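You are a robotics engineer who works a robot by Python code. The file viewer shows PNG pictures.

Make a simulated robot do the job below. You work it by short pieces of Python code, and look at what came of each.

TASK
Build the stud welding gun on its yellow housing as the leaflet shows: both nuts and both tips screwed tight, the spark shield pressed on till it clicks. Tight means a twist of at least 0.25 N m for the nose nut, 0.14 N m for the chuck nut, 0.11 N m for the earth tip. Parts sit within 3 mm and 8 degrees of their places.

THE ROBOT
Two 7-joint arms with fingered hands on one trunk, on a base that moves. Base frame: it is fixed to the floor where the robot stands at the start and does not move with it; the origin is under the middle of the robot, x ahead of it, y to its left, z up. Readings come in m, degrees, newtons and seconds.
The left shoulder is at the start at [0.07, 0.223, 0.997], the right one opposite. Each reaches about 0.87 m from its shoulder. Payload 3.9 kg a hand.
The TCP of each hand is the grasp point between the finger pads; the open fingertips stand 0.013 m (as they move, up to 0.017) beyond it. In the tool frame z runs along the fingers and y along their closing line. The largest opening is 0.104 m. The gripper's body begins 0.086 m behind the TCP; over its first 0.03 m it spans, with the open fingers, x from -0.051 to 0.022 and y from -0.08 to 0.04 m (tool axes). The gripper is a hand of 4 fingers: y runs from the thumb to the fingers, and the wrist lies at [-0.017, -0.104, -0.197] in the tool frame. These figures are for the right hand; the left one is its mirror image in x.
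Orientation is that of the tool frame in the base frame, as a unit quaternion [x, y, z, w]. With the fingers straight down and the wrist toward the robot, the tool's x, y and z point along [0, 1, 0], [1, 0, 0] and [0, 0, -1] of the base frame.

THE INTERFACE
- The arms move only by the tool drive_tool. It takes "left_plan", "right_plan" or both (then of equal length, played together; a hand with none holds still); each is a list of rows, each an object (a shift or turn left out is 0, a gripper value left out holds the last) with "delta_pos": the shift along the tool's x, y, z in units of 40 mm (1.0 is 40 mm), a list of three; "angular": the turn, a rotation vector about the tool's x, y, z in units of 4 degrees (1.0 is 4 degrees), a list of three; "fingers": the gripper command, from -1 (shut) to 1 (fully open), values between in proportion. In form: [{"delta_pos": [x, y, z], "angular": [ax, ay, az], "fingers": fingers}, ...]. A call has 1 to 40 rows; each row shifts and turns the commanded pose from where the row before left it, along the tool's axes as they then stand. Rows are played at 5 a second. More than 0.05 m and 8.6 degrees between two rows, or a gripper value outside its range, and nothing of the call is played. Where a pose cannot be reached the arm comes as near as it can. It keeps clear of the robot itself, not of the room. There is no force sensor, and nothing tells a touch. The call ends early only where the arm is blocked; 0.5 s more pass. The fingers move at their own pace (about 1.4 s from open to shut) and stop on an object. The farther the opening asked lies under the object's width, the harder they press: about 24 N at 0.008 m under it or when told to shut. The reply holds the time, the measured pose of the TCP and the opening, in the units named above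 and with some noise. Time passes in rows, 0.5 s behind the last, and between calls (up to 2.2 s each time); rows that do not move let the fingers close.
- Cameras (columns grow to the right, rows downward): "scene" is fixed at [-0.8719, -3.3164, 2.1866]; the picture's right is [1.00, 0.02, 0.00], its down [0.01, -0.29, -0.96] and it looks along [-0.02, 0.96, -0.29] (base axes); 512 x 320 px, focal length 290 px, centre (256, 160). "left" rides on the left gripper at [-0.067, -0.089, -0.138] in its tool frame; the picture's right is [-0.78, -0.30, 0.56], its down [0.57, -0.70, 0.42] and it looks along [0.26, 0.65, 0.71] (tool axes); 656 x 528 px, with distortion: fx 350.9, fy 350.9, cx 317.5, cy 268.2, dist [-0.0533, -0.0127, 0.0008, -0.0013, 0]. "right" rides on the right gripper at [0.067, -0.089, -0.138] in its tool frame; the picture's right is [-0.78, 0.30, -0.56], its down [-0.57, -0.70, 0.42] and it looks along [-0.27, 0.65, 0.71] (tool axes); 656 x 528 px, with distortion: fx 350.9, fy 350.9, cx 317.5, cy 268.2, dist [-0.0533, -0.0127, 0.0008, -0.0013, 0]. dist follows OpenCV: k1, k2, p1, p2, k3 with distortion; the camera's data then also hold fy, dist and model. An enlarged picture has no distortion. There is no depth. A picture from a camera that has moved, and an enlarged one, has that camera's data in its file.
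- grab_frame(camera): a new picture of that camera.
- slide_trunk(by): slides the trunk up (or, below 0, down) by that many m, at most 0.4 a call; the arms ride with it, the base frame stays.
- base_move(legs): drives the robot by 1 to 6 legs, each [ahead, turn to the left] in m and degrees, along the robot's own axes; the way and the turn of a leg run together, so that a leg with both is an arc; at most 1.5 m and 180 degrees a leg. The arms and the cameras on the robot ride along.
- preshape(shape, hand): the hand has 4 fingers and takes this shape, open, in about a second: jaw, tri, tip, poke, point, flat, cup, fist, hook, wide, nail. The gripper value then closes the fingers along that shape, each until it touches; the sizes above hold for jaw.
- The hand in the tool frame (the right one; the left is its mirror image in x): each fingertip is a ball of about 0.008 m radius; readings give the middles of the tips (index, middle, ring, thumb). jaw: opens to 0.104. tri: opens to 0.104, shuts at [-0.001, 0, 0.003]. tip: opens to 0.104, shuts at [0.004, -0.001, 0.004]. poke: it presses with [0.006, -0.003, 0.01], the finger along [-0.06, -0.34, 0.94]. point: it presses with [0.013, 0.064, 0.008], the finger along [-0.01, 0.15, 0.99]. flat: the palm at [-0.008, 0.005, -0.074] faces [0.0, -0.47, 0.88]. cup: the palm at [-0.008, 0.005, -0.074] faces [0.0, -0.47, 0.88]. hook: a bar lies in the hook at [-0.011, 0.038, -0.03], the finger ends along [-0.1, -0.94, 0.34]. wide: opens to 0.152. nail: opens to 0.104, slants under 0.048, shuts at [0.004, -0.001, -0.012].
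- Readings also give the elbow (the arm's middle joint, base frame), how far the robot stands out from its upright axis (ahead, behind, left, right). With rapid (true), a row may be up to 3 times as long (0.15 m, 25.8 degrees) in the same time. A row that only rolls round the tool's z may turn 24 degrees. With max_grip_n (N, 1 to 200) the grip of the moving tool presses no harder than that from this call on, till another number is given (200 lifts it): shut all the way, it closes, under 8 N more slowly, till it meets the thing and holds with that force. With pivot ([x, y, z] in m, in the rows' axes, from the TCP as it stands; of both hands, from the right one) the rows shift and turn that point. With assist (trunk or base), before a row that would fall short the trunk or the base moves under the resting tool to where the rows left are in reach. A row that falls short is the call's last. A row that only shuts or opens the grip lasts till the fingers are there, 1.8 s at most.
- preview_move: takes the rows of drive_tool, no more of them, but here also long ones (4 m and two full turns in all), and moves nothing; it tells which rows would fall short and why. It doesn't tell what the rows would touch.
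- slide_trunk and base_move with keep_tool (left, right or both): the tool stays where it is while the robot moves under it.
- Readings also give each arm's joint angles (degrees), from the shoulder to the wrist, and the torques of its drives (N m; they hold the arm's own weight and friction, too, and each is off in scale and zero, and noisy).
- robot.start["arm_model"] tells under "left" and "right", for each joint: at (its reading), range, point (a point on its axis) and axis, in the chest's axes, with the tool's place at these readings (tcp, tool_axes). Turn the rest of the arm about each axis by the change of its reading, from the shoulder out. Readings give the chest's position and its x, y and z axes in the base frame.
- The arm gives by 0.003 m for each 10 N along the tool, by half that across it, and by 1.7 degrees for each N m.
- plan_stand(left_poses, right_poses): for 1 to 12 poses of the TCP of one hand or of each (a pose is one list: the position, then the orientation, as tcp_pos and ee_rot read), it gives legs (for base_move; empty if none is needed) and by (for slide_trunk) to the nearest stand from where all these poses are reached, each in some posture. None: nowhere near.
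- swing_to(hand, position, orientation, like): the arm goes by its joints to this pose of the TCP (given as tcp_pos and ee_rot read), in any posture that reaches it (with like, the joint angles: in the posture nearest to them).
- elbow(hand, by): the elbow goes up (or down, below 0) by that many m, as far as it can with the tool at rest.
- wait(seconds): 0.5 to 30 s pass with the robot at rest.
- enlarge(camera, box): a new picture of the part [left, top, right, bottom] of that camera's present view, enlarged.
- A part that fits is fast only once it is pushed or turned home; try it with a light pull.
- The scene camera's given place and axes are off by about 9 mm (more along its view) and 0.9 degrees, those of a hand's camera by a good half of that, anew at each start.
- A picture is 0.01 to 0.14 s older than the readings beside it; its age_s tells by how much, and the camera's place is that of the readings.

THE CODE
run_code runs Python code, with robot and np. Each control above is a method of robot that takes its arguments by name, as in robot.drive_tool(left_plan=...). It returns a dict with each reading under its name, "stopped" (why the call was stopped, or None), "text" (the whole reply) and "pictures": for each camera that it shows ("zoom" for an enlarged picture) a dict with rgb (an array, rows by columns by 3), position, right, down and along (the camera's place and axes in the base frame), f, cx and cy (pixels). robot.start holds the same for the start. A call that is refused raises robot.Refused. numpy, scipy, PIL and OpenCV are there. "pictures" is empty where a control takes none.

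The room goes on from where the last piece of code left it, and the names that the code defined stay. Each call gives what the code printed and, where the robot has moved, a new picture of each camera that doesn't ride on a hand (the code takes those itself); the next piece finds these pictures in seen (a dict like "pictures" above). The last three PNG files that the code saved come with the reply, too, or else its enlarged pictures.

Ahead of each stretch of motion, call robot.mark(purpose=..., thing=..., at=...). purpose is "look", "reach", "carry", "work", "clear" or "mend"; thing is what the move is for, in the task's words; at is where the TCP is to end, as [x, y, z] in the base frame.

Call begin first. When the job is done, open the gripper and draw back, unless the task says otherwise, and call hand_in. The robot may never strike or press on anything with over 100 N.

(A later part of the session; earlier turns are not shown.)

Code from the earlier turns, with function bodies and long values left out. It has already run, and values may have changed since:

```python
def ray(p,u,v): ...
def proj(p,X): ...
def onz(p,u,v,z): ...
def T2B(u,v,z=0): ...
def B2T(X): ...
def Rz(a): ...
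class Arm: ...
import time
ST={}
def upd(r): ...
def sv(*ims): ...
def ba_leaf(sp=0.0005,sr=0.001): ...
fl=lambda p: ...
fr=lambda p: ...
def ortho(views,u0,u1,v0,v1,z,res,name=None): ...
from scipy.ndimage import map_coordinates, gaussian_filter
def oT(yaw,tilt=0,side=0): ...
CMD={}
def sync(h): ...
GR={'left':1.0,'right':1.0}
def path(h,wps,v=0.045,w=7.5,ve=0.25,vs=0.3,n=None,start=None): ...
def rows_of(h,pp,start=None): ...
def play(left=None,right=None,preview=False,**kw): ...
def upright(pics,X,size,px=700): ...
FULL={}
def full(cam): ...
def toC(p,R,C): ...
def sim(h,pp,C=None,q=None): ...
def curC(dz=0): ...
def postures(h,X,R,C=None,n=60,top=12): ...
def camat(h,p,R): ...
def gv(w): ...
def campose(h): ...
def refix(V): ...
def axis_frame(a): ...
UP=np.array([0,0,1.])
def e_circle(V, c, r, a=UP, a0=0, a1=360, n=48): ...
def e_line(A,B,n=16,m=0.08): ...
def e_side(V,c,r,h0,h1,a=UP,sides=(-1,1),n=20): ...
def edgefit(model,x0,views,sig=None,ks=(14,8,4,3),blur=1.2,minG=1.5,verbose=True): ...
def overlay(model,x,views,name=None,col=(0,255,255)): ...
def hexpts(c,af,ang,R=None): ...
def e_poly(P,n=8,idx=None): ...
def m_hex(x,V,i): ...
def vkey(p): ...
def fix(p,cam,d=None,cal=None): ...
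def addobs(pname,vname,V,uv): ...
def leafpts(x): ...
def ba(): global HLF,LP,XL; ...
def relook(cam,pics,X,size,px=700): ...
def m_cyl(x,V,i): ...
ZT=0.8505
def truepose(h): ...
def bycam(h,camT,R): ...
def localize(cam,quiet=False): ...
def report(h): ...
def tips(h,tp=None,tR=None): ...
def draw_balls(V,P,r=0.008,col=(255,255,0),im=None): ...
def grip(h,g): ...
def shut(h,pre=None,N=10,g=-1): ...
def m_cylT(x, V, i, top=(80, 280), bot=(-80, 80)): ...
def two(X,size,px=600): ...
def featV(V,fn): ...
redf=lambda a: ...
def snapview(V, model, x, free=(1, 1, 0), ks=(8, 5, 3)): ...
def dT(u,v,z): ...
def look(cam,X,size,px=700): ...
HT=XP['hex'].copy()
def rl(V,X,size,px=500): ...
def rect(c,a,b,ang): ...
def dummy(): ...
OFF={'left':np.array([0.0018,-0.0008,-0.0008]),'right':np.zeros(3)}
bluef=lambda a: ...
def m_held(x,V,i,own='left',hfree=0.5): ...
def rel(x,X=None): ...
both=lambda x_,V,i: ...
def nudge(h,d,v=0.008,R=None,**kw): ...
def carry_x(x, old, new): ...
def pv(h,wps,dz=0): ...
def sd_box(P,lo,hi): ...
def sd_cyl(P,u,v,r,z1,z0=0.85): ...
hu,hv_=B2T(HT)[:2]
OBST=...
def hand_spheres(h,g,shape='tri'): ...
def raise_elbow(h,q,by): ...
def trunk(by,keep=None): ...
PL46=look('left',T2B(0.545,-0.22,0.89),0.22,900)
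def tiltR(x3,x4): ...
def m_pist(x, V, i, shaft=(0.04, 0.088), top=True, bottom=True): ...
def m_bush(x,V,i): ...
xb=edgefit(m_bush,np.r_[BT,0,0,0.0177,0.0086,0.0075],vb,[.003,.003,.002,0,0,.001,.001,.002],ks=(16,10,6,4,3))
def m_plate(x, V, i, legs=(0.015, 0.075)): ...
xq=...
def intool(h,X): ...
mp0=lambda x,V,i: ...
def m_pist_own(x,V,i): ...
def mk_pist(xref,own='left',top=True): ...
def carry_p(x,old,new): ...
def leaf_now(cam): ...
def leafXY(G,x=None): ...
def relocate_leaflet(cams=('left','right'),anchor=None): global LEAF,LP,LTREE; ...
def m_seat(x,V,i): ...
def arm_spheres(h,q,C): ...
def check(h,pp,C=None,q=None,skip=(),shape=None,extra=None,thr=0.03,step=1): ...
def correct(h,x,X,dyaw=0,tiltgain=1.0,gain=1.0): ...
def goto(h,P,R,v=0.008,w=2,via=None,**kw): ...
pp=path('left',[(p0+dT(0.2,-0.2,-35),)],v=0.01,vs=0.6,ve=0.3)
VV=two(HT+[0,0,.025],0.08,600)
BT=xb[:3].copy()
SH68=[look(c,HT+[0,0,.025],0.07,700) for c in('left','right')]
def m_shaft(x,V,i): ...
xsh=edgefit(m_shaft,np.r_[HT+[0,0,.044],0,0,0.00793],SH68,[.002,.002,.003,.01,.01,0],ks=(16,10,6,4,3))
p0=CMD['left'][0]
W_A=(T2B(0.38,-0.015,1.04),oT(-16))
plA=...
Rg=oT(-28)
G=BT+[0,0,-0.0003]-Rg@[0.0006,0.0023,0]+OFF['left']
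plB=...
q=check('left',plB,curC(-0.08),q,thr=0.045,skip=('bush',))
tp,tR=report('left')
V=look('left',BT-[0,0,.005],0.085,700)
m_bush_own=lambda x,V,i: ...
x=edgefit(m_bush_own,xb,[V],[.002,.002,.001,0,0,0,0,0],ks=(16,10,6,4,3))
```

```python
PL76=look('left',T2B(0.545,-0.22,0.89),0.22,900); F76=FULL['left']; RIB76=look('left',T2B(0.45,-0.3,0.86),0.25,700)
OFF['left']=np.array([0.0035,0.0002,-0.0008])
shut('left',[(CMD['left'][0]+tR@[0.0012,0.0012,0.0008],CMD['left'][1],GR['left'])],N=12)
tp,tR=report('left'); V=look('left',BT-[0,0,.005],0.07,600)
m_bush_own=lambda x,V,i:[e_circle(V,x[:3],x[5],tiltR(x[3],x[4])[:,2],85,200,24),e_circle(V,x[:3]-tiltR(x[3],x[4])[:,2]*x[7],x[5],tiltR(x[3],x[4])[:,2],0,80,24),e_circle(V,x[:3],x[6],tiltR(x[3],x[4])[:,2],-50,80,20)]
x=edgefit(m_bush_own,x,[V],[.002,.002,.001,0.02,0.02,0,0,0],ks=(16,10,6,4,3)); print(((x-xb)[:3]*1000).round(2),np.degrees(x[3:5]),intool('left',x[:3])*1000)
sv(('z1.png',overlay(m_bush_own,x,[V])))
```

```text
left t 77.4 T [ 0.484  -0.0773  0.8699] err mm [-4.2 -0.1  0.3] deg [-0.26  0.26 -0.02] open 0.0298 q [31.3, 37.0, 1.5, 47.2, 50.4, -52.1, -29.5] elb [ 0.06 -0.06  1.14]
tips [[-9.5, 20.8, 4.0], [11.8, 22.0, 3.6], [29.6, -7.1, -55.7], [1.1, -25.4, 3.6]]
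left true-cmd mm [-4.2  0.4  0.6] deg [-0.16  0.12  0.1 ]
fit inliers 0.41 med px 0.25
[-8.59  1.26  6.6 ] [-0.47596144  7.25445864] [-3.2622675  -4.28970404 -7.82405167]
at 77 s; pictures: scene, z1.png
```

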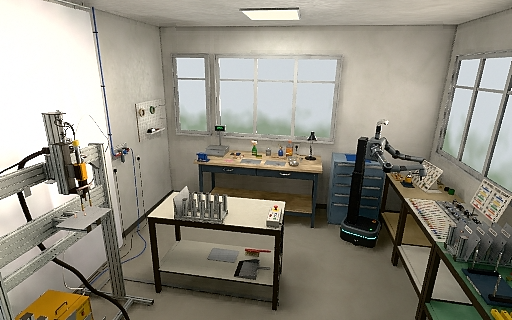

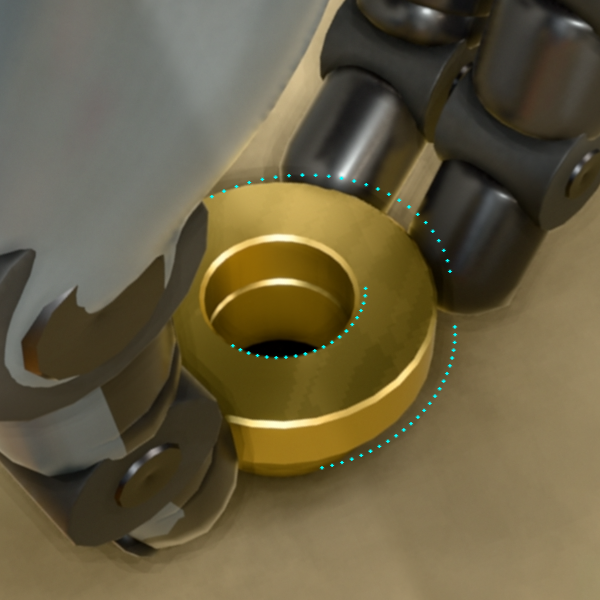

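```python
def coarse(model,x,views,rg=(0.003,0.003,0.002),st=0.0004,blur=2.0,cap=6):
    g=np.stack(np.meshgrid(*[np.arange(-r,r+1e-9,st) if r>0 else [0.] for r in rg]),-1).reshape(-1,3); sc=np.zeros(len(g))
    for i,V in enumerate(views):
        im=gaussian_filter(V['rgb'].astype(np.float32),(blur,blur,0)); gy,gx=np.gradient(im,axis=(0,1))
        E=model(x,V,i); P=np.vstack([e[0] for e in E]); Tn=np.vstack([e[1] for e in E]); uv=proj(V,P); t=proj(V,P+Tn*1e-4)-uv; t/=np.linalg.norm(t,axis=1)[:,None]+1e-12
        U=np.clip(np.rint(proj(V,(P[None]+g[:,None]).reshape(-1,3))).astype(int),0,im.shape[0]-1).reshape(len(g),len(P),2)
        m=np.linalg.norm(gx[U[...,1],U[...,0]]*(-t[:,1])[None,:,None]+gy[U[...,1],U[...,0]]*t[:,0][None,:,None],axis=-1); sc+=np.minimum(m,cap).mean(1)
    sc-=0.15*((g/np.maximum(np.array(rg),1e-9))**2).sum(1); y=x.copy(); y[:3]+=g[sc.argmax()]; return y
x=coarse(m_bush_own,xb,[V],(0.003,0.003,0.0008)); x=edgefit(m_bush_own,x,[V],[.001,.001,.0005,0.01,0.01,0,0,0],ks=(6,4,3)); print(((x-xb)[:3]*1000).round(2),np.degrees(x[3:5]),intool('left',x[:3])*1000)
sv(('z1.png',overlay(m_bush_own,x,[V])))
xb1=x.copy(); pose1=(tp,tR); inh=intool('left',x[:3]); SHT=xsh[:3].copy(); HB=0.0207
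tgt=SHT+[0,0,HB+0.008]-oT(-28)@inh; p0=CMD['left'][0]; EXP=[(0,0,0.008,0.018)]
W_B=(T2B(0.375,-0.012,0.975),oT(-18))
pl1=path('left',[(p0+dT(-2,2,30),),(T2B(0.45,-0.03,0.945),oT(-25)),W_B],v=0.04)
q=check('left',pl1,skip=('bush',),extra=EXP,thr=0.04)
pl2=path('left',[(T2B(0.29,-0.05,1.07),oT(-12)),(T2B(0.245,-0.2,1.07),oT(-12)),(T2B(0.19,-0.34,1.075),oT(-22)),(tgt+OFF['left']+[0,0,.006],oT(-28)),(tgt+OFF['left'],)],start=[W_B[0]+[0,0,0.08],W_B[1]],ve=0.08)
q=check('left',pl2,curC(0.08),q,skip=('bush',),extra=EXP,thr=0.04)
```

```text
fit inliers 0.72 med px 0.34
[-2.77  2.26 -1.1 ] [-0.26962123  0.14270313] [ 1.05165867 -0.23246688 -0.14037766]
left 8 rows; ik True jmargin 45 q [  1.  41.  17.  96.  44. -70.  -5.] elb [-0.06  0.03  1.1 ] {'table': (3, 0, 'part'), 'block': (30, 0, 'hand12'), 'chuck': (39, 4, 'part')}
left 14 rows; ik True jmargin 13 q [ -1.  19. -37. 129.  -6. -86.  35.] elb [-0.12 -0.07  1.11] {'shaft': (2, 13, 'part')}
at 77 s; pictures: z1.png
```

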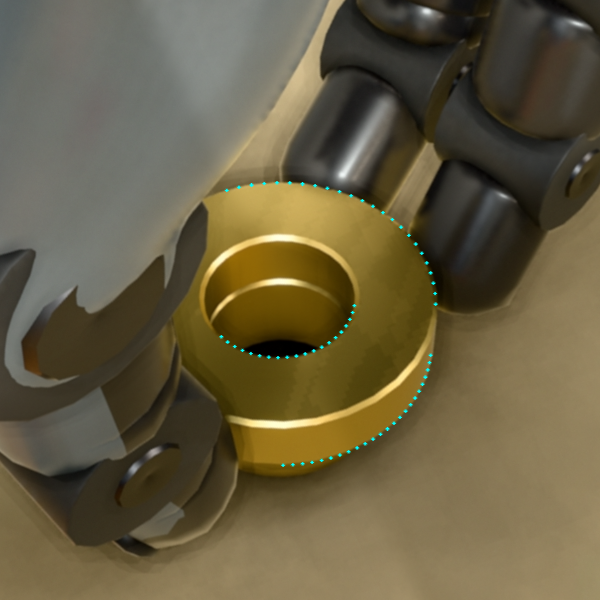

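```python
robot.mark(purpose='carry',thing='brass guide bush (step 5)',at=tgt.round(3).tolist())
OFF['left']=np.array([0.0032,-0.0012,-0.0008]); del OBST['bush']
play(pl1); trunk(0.08,'right')
pl2=path('left',[(T2B(0.29,-0.05,1.07),oT(-12)),(T2B(0.245,-0.2,1.07),oT(-12)),(T2B(0.19,-0.34,1.075),oT(-22)),(tgt+OFF['left']+[0,0,.006],oT(-28)),(tgt+OFF['left'],)],ve=0.08)
play(pl2); dummy()
```

```text
left t 79.5 T [ 0.3718 -0.0144  0.9744] err mm [-3.5 -1.9 -0.6] deg [0.04 0.16 0.03] open 0.0285 q [0.1, 40.6, 17.2, 97.2, 43.5, -70.0, -4.9] elb [-0.06  0.03  1.1 ]
left t 81.4 [-3.8 -1.  -1.3] [0.5, 40.3, 17.6, 97.1, 43.3, -70.5, -5.3] [-0.07  0.03  1.18]
right t 81.4 [ 0.8 -0.4 -1.4] [34.3, 45.1, -32.4, 77.5, 128.8, -64.3, -83.3] [-0.23 -0.78  1.23]
chest [0.5195, 0.1317, 1.3898]
left t 84.6 T [ 0.1413 -0.3962  1.0581] err mm [-4.   1.3 -1.6] deg [-0.41  0.31 -0.13] open 0.0285 q [-2.1, 18.0, -36.6, 129.9, -6.9, -85.9, 33.8] elb [-0.13 -0.08  1.11]
at 85 s; pictures: scene, n.png
```

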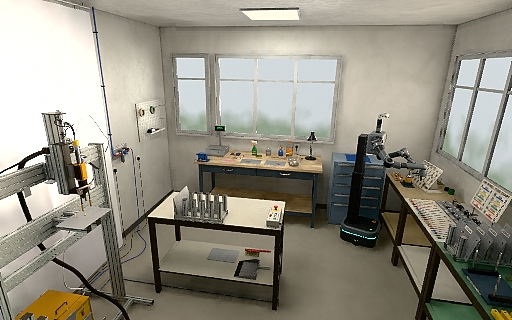

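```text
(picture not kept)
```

```python
VV=two(SHT+[0,0,.008],0.085,700); tp,tR=report('left'); x0=carry_x(xb1,pose1,(tp,tR)); rel(x0,SHT)
def m_bush2(x,V,i):
    a=tiltR(x[3],x[4])[:,2]; c=x[:3]
    if V['cam']=='left': return m_bush_own(x,V,i)
    return e_side(V,c,0.01195,-0.019,-0.0095,a,n=16)+[e_circle(V,c-a*0.0203,0.0112,a,-70,70,16),e_circle(V,c-a*x[7],x[5],a,-85,-5,14)]+e_side(V,c,x[5],-0.007,-0.001,a,sides=(-1,),n=6)
x=coarse(m_bush2,x0,VV); x=edgefit(m_bush2,x,VV,[.001,.001,.001,.03,.03,0,0,0],ks=(8,5,3)); d=rel(x,SHT)
m_sh2=lambda x,V,i:e_side(V,x[:3],x[5],-0.038,-0.012,tiltR(x[3],x[4])[:,2],n=24)
xs2=edgefit(m_sh2,xsh,VV,[.001,.001,0,0.005,0.005,0],ks=(8,5,3)); rel(xs2,SHT)
overlay(lambda x,V,i:m_bush2(x,V,i)+m_sh2(xs2,V,i),x,VV,'z1.png')
```

```text
loc l84.6 116 rms 0.66 [ 0.09 -1.19  1.14] [ 0.006 -0.086  0.075]
loc r84.6 178 rms 0.45 [ 0.32  0.55 -0.3 ] [ 0.024  0.041 -0.033]
left true-cmd mm [-3.2  2.1  0.3] deg [-0.32  0.19  0.1 ]
part-target T mm [-0.1  0.9 28.2] tilt [-0.2  0.3]
fit inliers 0.40 med px 0.35
part-target T mm [ 0.8  1.2 28.7] tilt [-0.7 -1.1]
fit inliers 0.71 med px 0.42
part-target T mm [-0.4  0.   0. ] tilt [-0.2  0.1]
at 85 s; pictures: z1.png
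```

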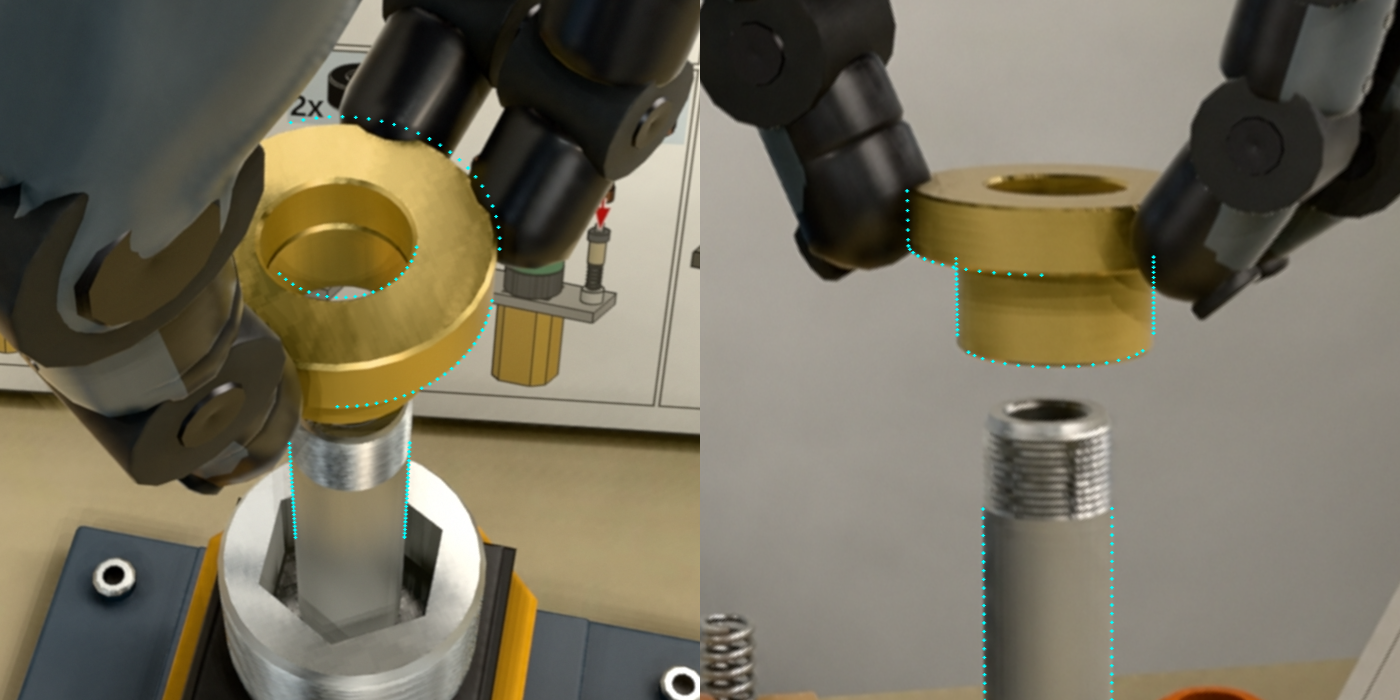

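```python
old=(tp,tR); xB=x.copy(); p0,R_=CMD['left']
play([(p0+dT(-1.3,-1.4,-3),R_,-1),(p0+dT(-1.3,-1.4,-6.8),R_,-1)])
VV=two(SHT+[0,0,.005],0.06,600); tp,tR=report('left'); x0=carry_x(xB,old,(tp,tR)); rel(x0,SHT)
x=edgefit(m_bush2,x0,VV,[.001,.001,.001,.01,.01,0,0,0],ks=(8,5,3)); d=rel(x,SHT); xs2=edgefit(m_sh2,xs2,VV,[.001,.001,0,0.005,0.005,0],ks=(8,5,3)); rel(xs2,SHT)
overlay(lambda x,V,i:m_bush2(x,V,i)+m_sh2(xs2,V,i),x,VV,'z1.png')
```

```text
left t 85.5 T [ 0.1404 -0.3989  1.0526] err mm [-3.8 -0.1 -0.3] deg [-0.51  0.26 -0.13] open 0.0282 q [-2.5, 17.9, -37.1, 129.1, -7.4, -84.9, 34.2] elb [-0.13 -0.08  1.11]
loc l85.5 105 rms 0.71 [0.52 1.41 0.1 ] [ 0.08  -0.051  0.089]
loc r85.5 182 rms 0.39 [ 0.27  0.63 -0.36] [ 0.025  0.029 -0.033]
left true-cmd mm [-2.9  1.3  1.1] deg [-0.36  0.21  0.13]
part-target T mm [-0.1 -1.  22.7] tilt [-0.7 -1. ]
fit inliers 0.38 med px 0.52
part-target T mm [-0.2 -1.4 22.5] tilt [-1.2 -1.3]
fit inliers 0.38 med px 0.33
part-target T mm [-0.3 -0.1  0. ] tilt [-0.1 -0. ]
at 85 s; pictures: scene, z1.png
```

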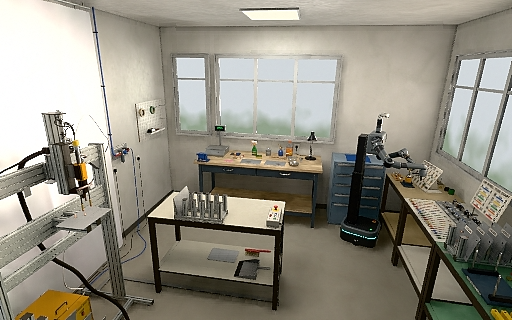

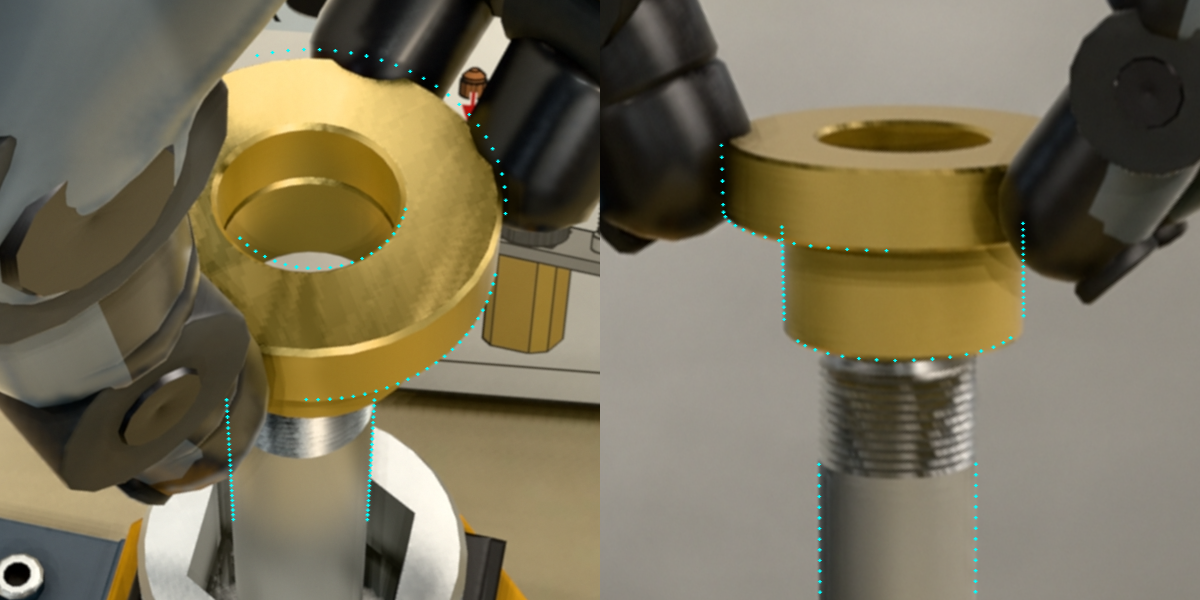

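```python
p0,R_=CMD['left']; b=p0+dT(-0.3,0.8,0)
play([(b-UP*z,R_,-1) for z in(0.0007,0.003,0.007,0.013,0.02)])
VV=two(SHT-[0,0,.015],0.08,600); tp,tR=report('left'); sv(('z1.png',np.hstack([V['rgb'] for V in VV])))
```

```text
left t 86.8 T [ 0.1412 -0.3983  1.0333] err mm [-2.7 -0.5  0.4] deg [-0.41  0.31 -0.13] open 0.0282 q [-4.0, 18.4, -37.8, 126.8, -8.4, -81.2, 34.9] elb [-0.14 -0.07  1.11]
loc l86.8 115 rms 0.68 [0.56 0.72 0.81] [-0.012 -0.074  0.085]
loc r86.8 179 rms 0.42 [ 0.23  0.58 -0.46] [ 0.027  0.018 -0.03 ]
left true-cmd mm [-3.8  0.2  0.6] deg [-0.3   0.24  0.17]
at 87 s; pictures: scene, z1.png
```

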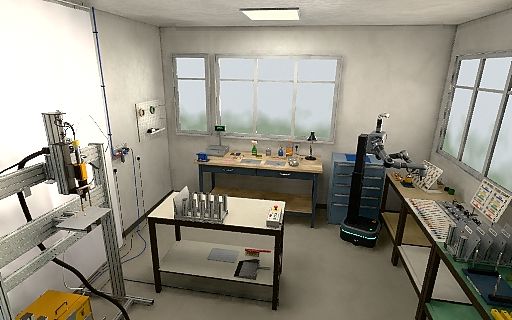

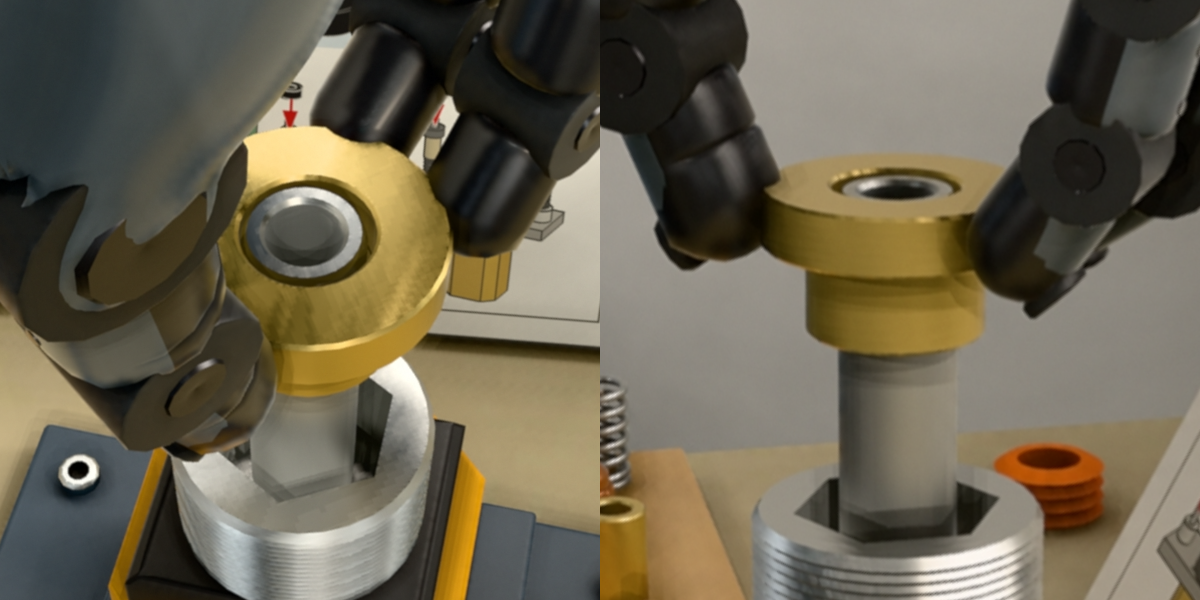

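```python
p0,R_=CMD['left']; b=p0+dT(0.0,0.1,0)
play([(b-UP*z,R_,-1) for z in(0.007,0.016,0.023,0.027,0.032,0.0365)]); print(ST['left_joint torques'])
robot.mark(purpose='clear',thing='brass guide bush (step 5)',at=(p0+[0,0,.02]).round(3).tolist())
play(grip('left',gv(0.052)))
VV=two(HT+[0,0,.012],0.08,600); tp,tR=report('left'); sv(('z1.png',np.hstack([V['rgb'] for V in VV])))
```

```text
left t 88.5 T [ 0.1407 -0.3989  0.9967] err mm [-3.3 -1.1  0.3] deg [ 0.05  0.15 -0.02] open 0.0276 q [-6.0, 18.9, -38.6, 122.1, -10.0, -75.1, 36.1] elb [-0.15 -0.07  1.11]
[6.08, -0.63, 0.43, 7.34, -1.14, 0.35, 0.15]
left t 90.0 T [ 0.1396 -0.3974  0.9957] err mm [-4.2  0.6 -0.7] deg [ 0.05  0.15 -0.02] open 0.051 q [-6.1, 19.0, -38.5, 122.2, -9.9, -75.1, 36.0] elb [-0.15 -0.07  1.11]
loc l90.0 112 rms 0.77 [ 0.09  0.77 -0.76] [-0.044 -0.054  0.007]
loc r90.0 179 rms 0.42 [ 0.31  0.58 -0.46] [ 0.025  0.022 -0.034]
left true-cmd mm [-3.2  1.4  0.4] deg [0.08 0.18 0.11]
at 90 s; pictures: scene, z1.png
```

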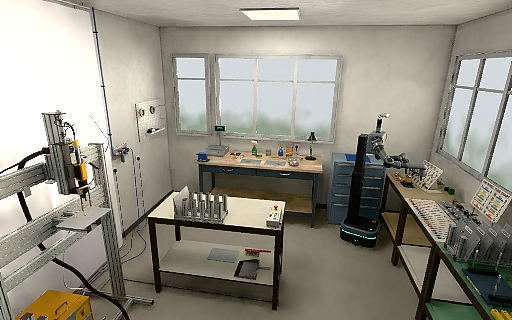

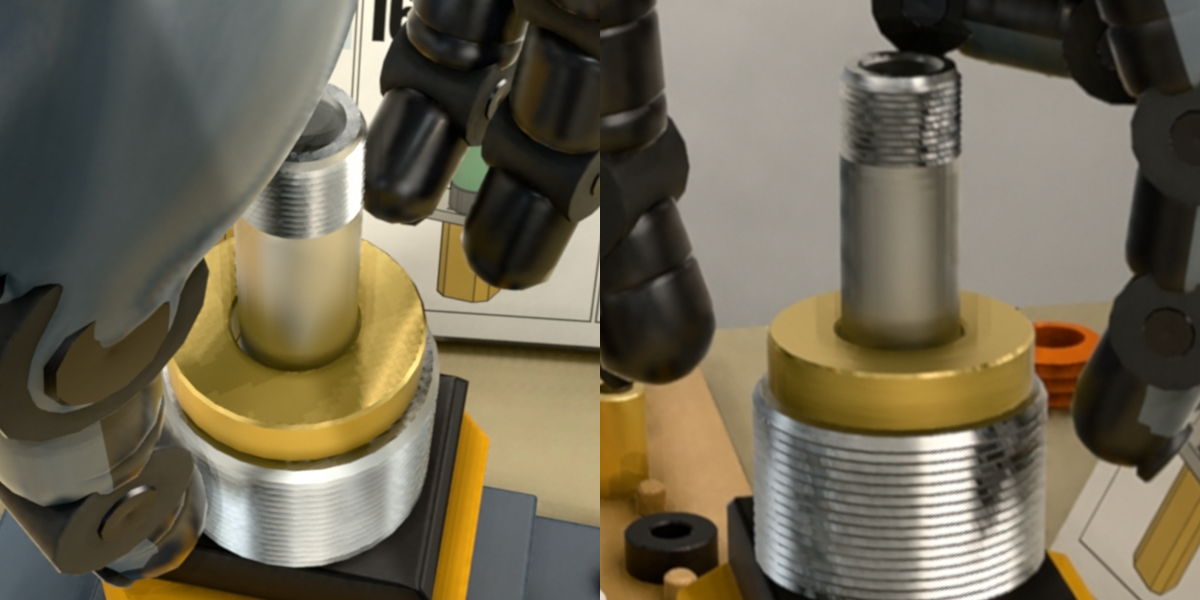

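```python
Rq=Rz(xq[5]-9); LEGL=xq[:3]+Rq@[0,0.0621,0]; LEGR=xq[:3]-Rq@[0,0.0621,0]
for V,uv,X in((PL46,(240,352),LEGL),(PL46,(639,140),LEGR)):
    o,dd=ray(V,*uv); t=((X-o)[:2]@dd[:2])/(dd[:2]@dd[:2]); print('leg top',B2T(o+t*dd).round(4),B2T(X).round(4))
print('foot corner',B2T(onz(fix(F76,'left'),530,282,ZT+0.002)).round(3),B2T(onz(fix(F76,'left'),656,311,ZT+0.002)).round(3),'rib',B2T(onz(fix(F76,'left'),611,124,ZT+0.002)).round(3))
LT=LEGL+UP*0.087
OBST['bush2']=('c',hu,hv_,0.018,0.996); OBST['rib']=('b',(0.34,-0.385,0),(0.47,-0.35,1.03))
W_A=(T2B(0.38,-0.015,1.04),oT(-16)); qW=np.array([1.5,38.6,16.7,94.9,40.8,-68.9,-4.3])
res=[]
for tz in(-0.10,-0.15):
  for yaw in(-25,-35,-45):
    for tilt in(15,30):
      for side in(0,-15,15):
        R=oT(yaw,tilt,side); G=LT-UP*0.009
        pp=[(W_A[0]+[0,0,tz*0.5],W_A[1],-0.4),(T2B(0.48,-0.07,0.99),R,-0.4),(G+UP*0.035,R,-0.4),(G,R,-0.4),(G+dT(-10,90,3),R,-0.9),(T2B(0.51,0.01,G[2]),R,-0.9)]
        q=check('left',pp,curC(tz),qW,skip=('legL',),thr=None,shape='jaw'); r_=check.res
        res.append((tz,yaw,tilt,side,check.ok,round(check.mm),{k:(round(v[0]*1000),v[1],v[2]) for k,v in r_.items() if v[0]<0.035}))
for r_ in res:
    if r_[4] and r_[6].get('leaflet',(99,))[0]>20: print(r_)
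dummy()
```

```text
leg top [ 0.5316 -0.1614  0.9507] [ 0.5318 -0.161   0.8619]
leg top [ 0.5555 -0.2831  0.9502] [ 0.5557 -0.2829  0.8619]
foot corner [ 0.417 -0.154  0.852] [ 0.374 -0.16   0.852] rib [ 0.417 -0.24   0.852]
(-0.15, -25, 30, -15, True, 37, {'leaflet': (21, 2, 'hand26'), 'cabinet': (1, 1, 'upper')})
at 90 s; pictures: n.png
```

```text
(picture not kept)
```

```python
OBST['rib']=('b',(0.32,-0.50,0),(0.42,-0.235,1.0)); LT=LEGL+UP*0.0878
def evalpose(h,p,R,g,tz,q0,shape,skip=(),extra=None):
    q=check(h,[(p,R,g)],curC(tz),q0,skip=skip,thr=None,shape=shape,extra=extra); return q,check.ok,check.mm,dict(check.res)
t0=time.time(); out=[]
q0=np.array([35,42,-10,45,60,-50,-30.])
for tz in(-0.12,-0.17,-0.22):
  for yaw in(-15,-25,-35,-45):
    for tilt in(15,30,40):
      for side in(-35,-20,0):
        R=oT(yaw,tilt,side); G=LT-UP*0.010
        q,ok,mm,r1=evalpose('left',G,R,-0.4,tz,q0,'jaw',('legL',))
        if not ok: continue
        q2,ok2,mm2,r2=evalpose('left',T2B(0.51,0.005,G[2]),R,-0.4,tz,q,'jaw',('legL',))
        if ok2: out.append((round(r1['leaflet'][0]*1000),r1['leaflet'][2],tz,yaw,tilt,side,round(mm),round(mm2),{k:round(min(r1[k][0],r2[k][0])*1000) for k in('cabinet','chuck','block','table')}))
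out.sort(key=lambda t:-t[0])
for o in out[:25]: print(o)
print(time.time()-t0); dummy()
```

```text
(65, 'hand26', -0.22, -15, 40, -35, 61, 26, {'cabinet': -21, 'chuck': 47, 'block': 71, 'table': 61})
(65, 'hand26', -0.22, -45, 40, 0, 66, 40, {'cabinet': -10, 'chuck': 72, 'block': 83, 'table': 61})
(58, 'hand26', -0.22, -15, 30, -35, 62, 28, {'cabinet': -5, 'chuck': 71, 'block': 76, 'table': 65})
(54, 'hand26', -0.17, -25, 40, -20, 60, 22, {'cabinet': 8, 'chuck': 62, 'block': 77, 'table': 61})
(54, 'hand26', -0.22, -25, 40, -20, 63, 43, {'cabinet': -23, 'chuck': 62, 'block': 77, 'table': 61})
(53, 'hand26', -0.17, -45, 30, 0, 60, 31, {'cabinet': 40, 'chuck': 99, 'block': 84, 'table': 64})
(53, 'hand26', -0.22, -45, 30, 0, 63, 43, {'cabinet': 10, 'chuck': 99, 'block': 84, 'table': 64})
(45, 'hand26', -0.17, -25, 30, -20, 60, 28, {'cabinet': 28, 'chuck': 88, 'block': 78, 'table': 64})
(45, 'hand26', -0.22, -25, 30, -20, 65, 43, {'cabinet': -2, 'chuck': 88, 'block': 78, 'table': 64})
(36, 'hand26', -0.12, -35, 40, 0, 60, 41, {'cabinet': 37, 'chuck': 70, 'block': 78, 'table': 61})
(36, 'hand26', -0.17, -35, 40, 0, 63, 53, {'cabinet': -7, 'chuck': 70, 'block': 78, 'table': 61})
(36, 'hand26', -0.22, -35, 40, 0, 65, 61, {'cabinet': -33, 'chuck': 70, 'block': 78, 'table': 61})
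(35, 'hand26', -0.22, -25, 15, -20, 54, 30, {'cabinet': 40, 'chuck': 99, 'block': 80, 'table': 70})
(32, 'fore', -0.17, -45, 15, 0, 55, 30, {'cabinet': 80, 'chuck': 108, 'block': 86, 'table': 69})
(29, 'wrist', -0.22, -45, 15, 0, 53, 40, {'cabinet': 49, 'chuck': 108, 'block': 86, 'table': 69})
(26, 'hand26', -0.12, -15, 40, -20, 57, 42, {'cabinet': 24, 'chuck': 57, 'block': 72, 'table': 61})
(26, 'hand26', -0.17, -15, 40, -20, 59, 55, {'cabinet': -22, 'chuck': 57, 'block': 72, 'table': 61})
(26, 'hand26', -0.22, -15, 40, -20, 62, 63, {'cabinet': -46, 'chuck': 57, 'block': 72, 'table': 58})
(25, 'wrist', -0.12, -35, 30, 0, 62, 46, {'cabinet': 52, 'chuck': 97, 'block': 82, 'table': 64})
(22, 'wrist', -0.17, -35, 30, 0, 65, 55, {'cabinet': 13, 'chuck': 97, 'block': 82, 'table': 64})
(21, 'wrist', -0.22, -35, 30, 0, 67, 61, {'cabinet': -12, 'chuck': 97, 'block': 82, 'table': 64})
(20, 'hand26', -0.12, -15, 30, -20, 59, 45, {'cabinet': 38, 'chuck': 83, 'block': 76, 'table': 64})
(20, 'hand26', -0.17, -15, 30, -20, 62, 55, {'cabinet': -3, 'chuck': 83, 'block': 76, 'table': 64})
(20, 'hand26', -0.22, -15, 30, -20, 64, 62, {'cabinet': -28, 'chuck': 83, 'block': 76, 'table': 64})
(17, 'wrist', -0.12, -15, 15, -20, 57, 37, {'cabinet': 76, 'chuck': 96, 'block': 78, 'table': 70})
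4.621859550476074
at 90 s; pictures: n.png
```

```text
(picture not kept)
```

```python
for tz in(-0.10,-0.15):
  for (u,v) in((0.50,-0.055),(0.50,-0.04),(0.52,-0.05)):
    for yaw in(5,-5,-15):
      s=''
      for by in(0,0.06):
        R=oT(yaw); G=T2B(u,v,0.8635); q,ok,mm,r1=evalpose('left',G,R,0.45,tz,np.array([28,35,0,52,32,-48,-1.]),'jaw',('legL',))
        if by: q=raise_elbow('left',q,by)
        q,ok,mm,r1=evalpose('left',G,R,0.45,tz,q,'jaw',('legL',)); _,_,_,r2=evalpose('left',G+UP*0.11,R,0.45,tz,q,'jaw',('legL',))
        s+=f" | {ok} {round(mm)} leaf {round(r1['leaflet'][0]*1000)} {r1['leaflet'][2]} up {round(r2['leaflet'][0]*1000)} {r2['leaflet'][2]} blk {round(r1['block'][0]*1000)} ch {round(r1['chuck'][0]*1000)} cab {round(r1['cabinet'][0]*1000)}"
      print(tz,u,v,yaw,s)
dummy()
```

```text
-0.1 0.5 -0.055 5  | True 49 leaf 20 wrist up 14 hand26 blk 10 ch 34 cab 70 | True 55 leaf 26 wrist up 14 hand26 blk 10 ch 34 cab 142
-0.1 0.5 -0.055 -5  | True 48 leaf 32 wrist up 20 hand26 blk 10 ch 33 cab 78 | True 53 leaf 37 wrist up 20 hand26 blk 10 ch 33 cab 151
-0.1 0.5 -0.055 -15  | True 45 leaf 48 wrist up 35 hand26 blk 12 ch 34 cab 91 | True 50 leaf 48 wrist up 35 hand26 blk 12 ch 34 cab 165
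-0.1 0.5 -0.04 5  | True 48 leaf 32 wrist up 25 hand26 blk 10 ch 33 cab 73 | True 54 leaf 39 wrist up 25 hand26 blk 10 ch 33 cab 145
-0.1 0.5 -0.04 -5  | True 47 leaf 46 wrist up 34 hand26 blk 10 ch 34 cab 81 | True 52 leaf 50 wrist up 34 hand26 blk 10 ch 34 cab 154
-0.1 0.5 -0.04 -15  | True 43 leaf 62 wrist up 50 hand26 blk 12 ch 37 cab 97 | True 48 leaf 62 wrist up 50 hand26 blk 12 ch 37 cab 170
-0.1 0.52 -0.05 5  | True 37 leaf 23 fore up 28 wrist blk 30 ch 54 cab 103 | True 46 leaf 38 wrist up 26 wrist blk 30 ch 54 cab 174
-0.1 0.52 -0.05 -5  | True 35 leaf 37 fore up 35 hand26 blk 30 ch 53 cab 114 | True 43 leaf 47 wrist up 35 hand26 blk 30 ch 53 cab 186
-0.1 0.52 -0.05 -15  | True 28 leaf 52 fore up 46 hand26 blk 31 ch 54 cab 139 | True 4 leaf 44 fore up 46 hand26 blk 31 ch 54 cab 204
-0.15 0.5 -0.055 5  | True 57 leaf 20 wrist up 14 hand26 blk 10 ch 34 cab 26 | True 63 leaf 25 wrist up 14 hand26 blk 10 ch 34 cab 97
-0.15 0.5 -0.055 -5  | True 57 leaf 32 wrist up 20 hand26 blk 10 ch 33 cab 33 | True 62 leaf 36 wrist up 20 hand26 blk 10 ch 33 cab 104
-0.15 0.5 -0.055 -15  | True 55 leaf 48 wrist up 35 hand26 blk 12 ch 34 cab 45 | True 59 leaf 49 wrist up 35 hand26 blk 12 ch 34 cab 116
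-0.15 0.5 -0.04 5  | True 57 leaf 32 wrist up 25 hand26 blk 10 ch 33 cab 28 | True 62 leaf 37 wrist up 25 hand26 blk 10 ch 33 cab 98
-0.15 0.5 -0.04 -5  | True 56 leaf 46 wrist up 34 hand26 blk 10 ch 34 cab 36 | True 60 leaf 49 wrist up 34 hand26 blk 10 ch 34 cab 105
-0.15 0.5 -0.04 -15  | True 53 leaf 61 wrist up 50 hand26 blk 12 ch 37 cab 49 | True 57 leaf 62 wrist up 50 hand26 blk 12 ch 37 cab 118
-0.15 0.52 -0.05 5  | True 49 leaf 27 fore up 28 wrist blk 30 ch 54 cab 53 | True 55 leaf 37 wrist up 24 wrist blk 30 ch 54 cab 122
-0.15 0.52 -0.05 -5  | True 47 leaf 42 fore up 35 hand26 blk 30 ch 53 cab 61 | True 53 leaf 47 wrist up 35 hand26 blk 30 ch 53 cab 131
-0.15 0.52 -0.05 -15  | True 44 leaf 57 fore up 46 hand26 blk 31 ch 54 cab 76 | True 49 leaf 60 wrist up 46 hand26 blk 31 ch 54 cab 146
at 90 s; pictures: n.png
```

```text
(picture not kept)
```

```python
RL=oT(-42,30); p0=CMD['left'][0]; TZ=-0.15
W_C=(T2B(0.475,-0.06,1.145),oT(-38,26))
plA=path('left',[(p0+[0,0,.06],),(T2B(0.2,-0.33,1.085),oT(-22)),(T2B(0.245,-0.23,1.095),oT(-16)),(T2B(0.28,-0.12,1.11),oT(-18,4)),(T2B(0.37,-0.045,1.13),oT(-26,14)),W_C])
q=check('left',plA,thr=0.04,skip=('shaft','bush2','thread'))
for f_ in(0.3,0.6,1): check('left',[(W_C[0]+[0,0,TZ*f_],W_C[1],1)],curC(TZ*f_),q,shape='jaw',thr=0.04)
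r=play(plA,preview=True)
if check.res['leaflet'][0]>0.025 and 'every row' in r['text']:
    robot.mark(purpose='reach',thing='foot plate (step 6), by its near leg',at=(LT-UP*0.01).round(3).tolist())
    play(plA); upd(robot.preshape(shape='jaw',hand='left')); GR['left']=1.0; trunk(TZ,'right')
    tp,tR=report('left'); V=look('left',LEGL+UP*0.04,0.16,700); sv(('z1.png',overlay(m_plate,xq,[V])),('l.png',FULL['left']['rgb']))
```

```text
left 17 rows; ik True jmargin 12 q [ 16.  42.  24.  81.  70. -61. -39.] elb [0.  0.  1.2] {}
left 1 rows; ik True jmargin 54 q [ 16.  42.  24.  81.  70. -61. -39.] elb [0.   0.   1.16] {}
left 1 rows; ik True jmargin 54 q [ 16.  42.  24.  81.  70. -61. -39.] elb [0.   0.   1.11] {}
left 1 rows; ik True jmargin 54 q [ 16.  42.  24.  81.  70. -61. -39.] elb [0.   0.   1.05] {'cabinet': (11, 0, 'upper')}
17 every row is in reach
left fingertips at the last pose, as now bent (base frame): [[1.349, 0.235, 1.156], [1.364, 0.249, 1.156], [1.335, 0.308, 1.191], [1.314, 0.287, 1.128]]
left t 93.8 T [ 0.472  -0.0599  1.1437] err mm [-3.   0.6 -1.3] deg [-0.01  0.07  0.11] open 0.0513 q [15.5, 41.8, 23.9, 81.8, 69.7, -61.5, -38.9] elb [-0.   0.   1.2]
left t 97.6 [-1.4  0.6 -1.4] [15.7, 41.2, 24.4, 81.9, 69.1, -61.9, -39.1] [0.   0.   1.05]
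right t 97.6 [ 1.4 -1.   1.1] [40.2, 56.3, -27.8, 92.4, 132.2, -62.3, -65.5] [-0.24 -0.82  1.14]
chest [0.5202, 0.1325, 1.2408]
left true-cmd mm [-1.8  2.1 -0.5] deg [0.17 0.03 0.2 ]
at 99 s; pictures: scene, z1.png, l.png
```

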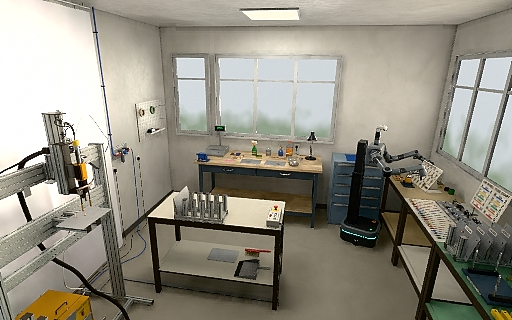

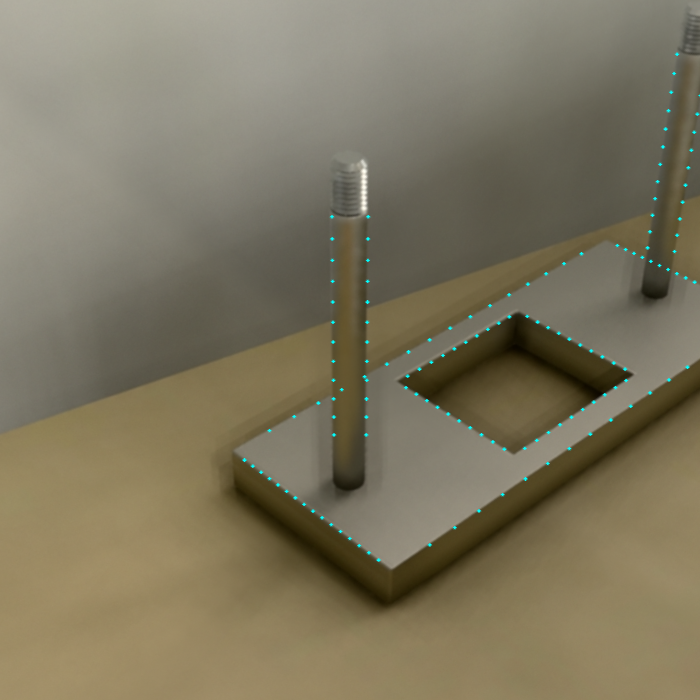

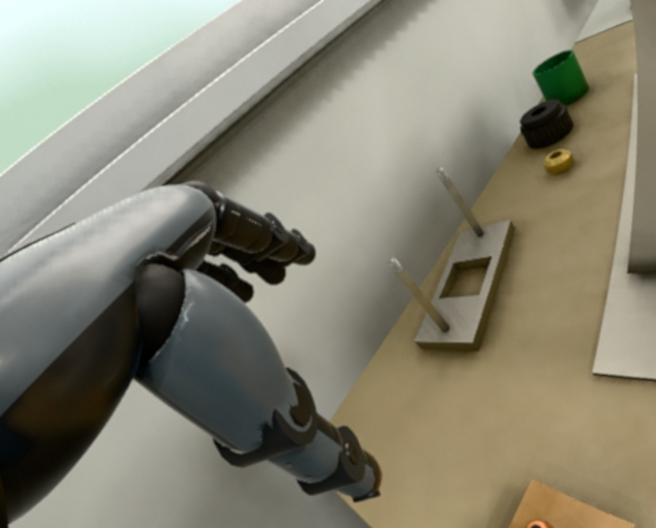

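```python
CN97=look('left',T2B(0.535,-0.39,0.857),0.06); NN97=look('left',T2B(0.555,-0.47,0.868),0.1); SH97=look('left',T2B(0.555,-0.572,0.88),0.12); F97=FULL['left']
OFF['left']=np.array([0.0022,-0.0008,0.0003])
G=LT-UP*0.012-RL@[0.001,0.0,0.004]
plB=path('left',[(G+OFF['left']+dT(-15,25,48),RL,gv(0.04)),(G+OFF['left']+UP*0.03,RL,gv(0.03)),(G+OFF['left'],)],v=0.03,ve=0.08)
q=check('left',plB,thr=0.045)
drag=path('left',[(G+OFF['left']+dT(0,4,2.5),),(T2B(0.515,0.013,G[2]+0.0025)+OFF['left'],)],start=plB[-1][:2],v=0.02)
q=check('left',drag,q=q,thr=0.045,skip=('legL',))
r=play(plB+drag,preview=True)
if 'every row' in r['text']: play(plB)
dummy()
```

```text
left 9 rows; ik True jmargin 54 q [ 30.  34.  16.  63.  70. -52. -52.] elb [ 0.05 -0.06  1.06] {'leaflet': (35, 5, 'hand26'), 'cabinet': (10, 0, 'upper'), 'legL': (4, 6, 'hand12')}
left 12 rows; ik True jmargin 23 q [ 42.  52.  24.  25.  84. -66. -80.] elb [ 0.09 -0.01  1.15] {'cabinet': (33, 0, 'upper'), 'wall': (40, 0, 'hand8')}
21 every row is in reach
left fingertips at the last pose, as now bent (base frame): [[1.411, 0.286, 0.969], [1.43, 0.298, 0.97], [1.448, 0.315, 0.973], [1.356, 0.373, 0.912]]
left t 104.5 T [ 0.5286 -0.1607  0.9406] err mm [-3.2  0.7 -0.8] deg [0.09 0.01 0.21] open 0.0285 q [28.8, 34.3, 15.8, 64.3, 70.1, -52.0, -50.7] elb [ 0.05 -0.06  1.05]
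at 104 s; pictures: scene, n.png
```

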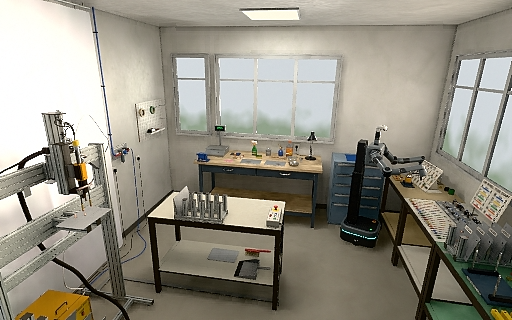

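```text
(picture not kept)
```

```python
tp,tR=report('left'); V=look('left',LEGL+UP*0.045,0.15,800)
x=coarse(m_plate,xq,[V],(0.003,0.003,0.001)); x=edgefit(m_plate,x,[V],[.002,.002,.001,0,0,0.5]+[0]*7,ks=(8,5,3)); print(((x-xq)[:3]*1000).round(1),x[5],'leg in tool',intool('left',LT-UP*.012+x[:3]-xq[:3])*1000,np.array(ST['left_fingertips'])*1000)
sv(('z1.png',draw_balls(V,tips('left'),im=overlay(m_plate,x,[V]))))
```

```text
left true-cmd mm [-3.   2.5 -0.7] deg [0.07 0.05 0.33]
fit inliers 0.55 med px 0.16
[0.3 0.7 0.2] 10.980273824121745 leg in tool [1.2396045  1.51720386 4.24184417] [[ -8.8  21.2   3.6]
 [ 11.9  22.2   3.2]
 [ 31.1  22.5   0.2]
 [  0.2 -21.9   3.4]]
at 104 s; pictures: z1.png
```

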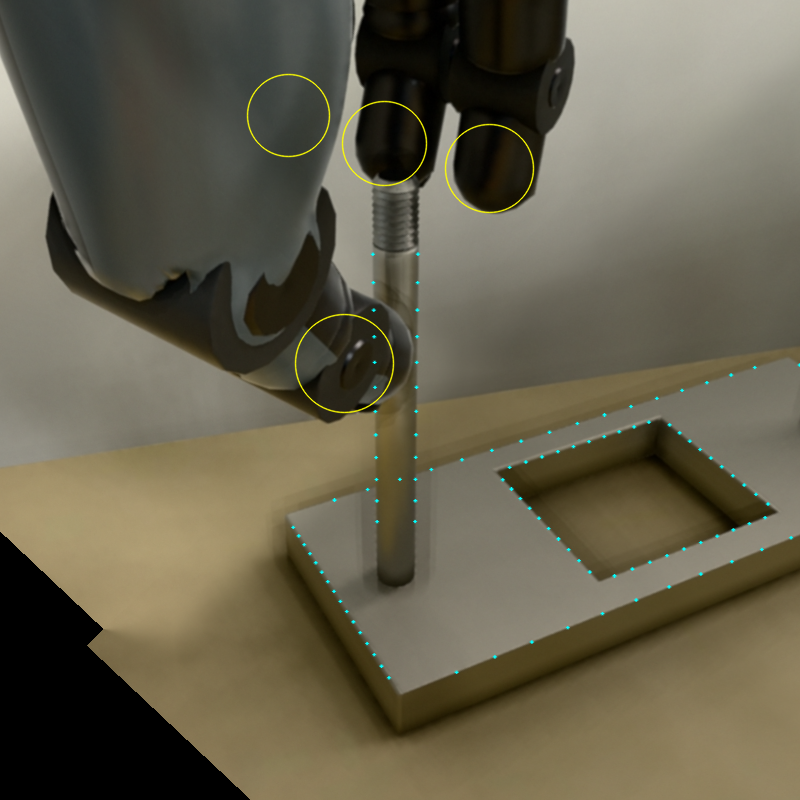

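```python
shut('left',[(CMD['left'][0]+tR@[0.0,0.001,0]-UP*0.004,CMD['left'][1],GR['left'])],N=20)
tp,tR=report('left'); V=look('left',LEGL+UP*0.045,0.15,800)
x=coarse(m_plate,xq,[V],(0.003,0.003,0.001)); x=edgefit(m_plate,x,[V],[.002,.002,.001,0.01,0.01,0.5]+[0]*7,ks=(8,5,3)); print(((x-xq)[:3]*1000).round(1),np.degrees(x[3:5]),x[5],ST['left_joint torques'])
sv(('z1.png',overlay(m_plate,x,[V])))
```

```text
left t 106.4 T [ 0.5274 -0.1608  0.9374] err mm [-5.   1.5 -0.5] deg [-0.01 -0.03  0.2 ] open 0.001 q [28.9, 34.1, 15.7, 63.7, 70.2, -51.8, -51.2] elb [ 0.05 -0.06  1.05]
tips [[-6.8, 5.1, 3.3], [11.4, 6.4, 4.9], [30.4, 1.8, 1.6], [-0.2, -9.6, 2.3]]
left true-cmd mm [-3.5  1.8 -0.7] deg [0.05 0.04 0.3 ]
fit inliers 0.56 med px 0.16
[ 0.2 -0.1  0.2] [-0.16864417 -0.01631478] 10.906788797508442 [15.97, 11.8, 2.3, 7.87, 0.18, 0.7, 0.17]
at 106 s; pictures: scene, z1.png
```

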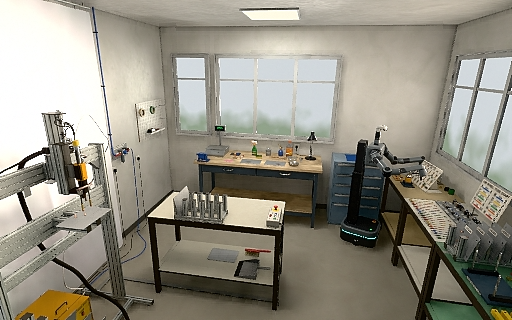

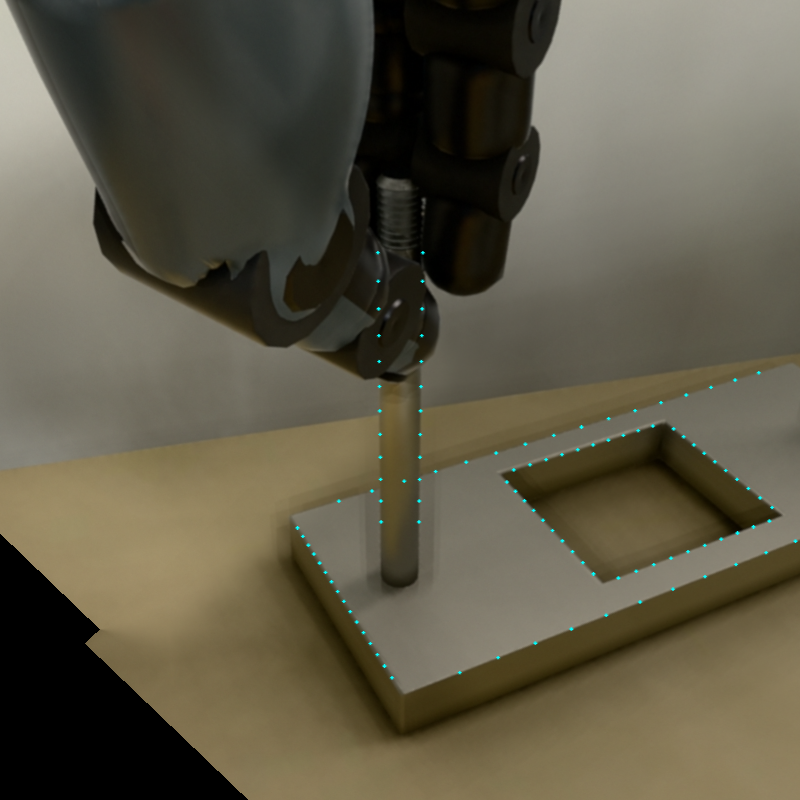

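```python
robot.mark(purpose='carry',thing='foot plate (step 6): slide it out from behind the leaflet',at=T2B(0.515,0.013,0.939).round(3).tolist())
xq1=x.copy(); pose1=(tp,tR); p0=CMD['left'][0]; del OBST['legL'],OBST['legR']
play(path('left',[(p0+dT(-1,5,2),),(p0+dT(-10,70,2),)],v=0.016,vs=0.2,ve=0.4)); print(ST['left_joint torques'],np.array(ST['left_fingertips'])*1000)
tp,tR=report('left'); x0=carry_p(xq1,pose1,(tp,tR)); x0[2]=xq[2]; V=look('left',x0[:3]+Rq@[0,0.04,0.035],0.17,800)
sv(('z1.png',overlay(m_plate,x0,[V])))
```

```text
left t 108.3 T [ 0.5209 -0.0907  0.9369] err mm [-1.6  1.  -3. ] deg [-0.06  0.11  0.28] open 0.0004 q [27.5, 39.1, 20.9, 59.2, 76.8, -57.0, -58.6] elb [ 0.04 -0.03  1.07]
[14.95, 14.01, 2.92, 8.2, 0.25, 0.73, 0.22] [[-7.   3.7  3.1]
 [11.4  6.3  5.2]
 [29.   1.3 -0.7]
 [-1.3 -8.   2.3]]
left true-cmd mm [-2.2  1.3 -1.9] deg [-0.01  0.07  0.36]
at 108 s; pictures: scene, z1.png
```

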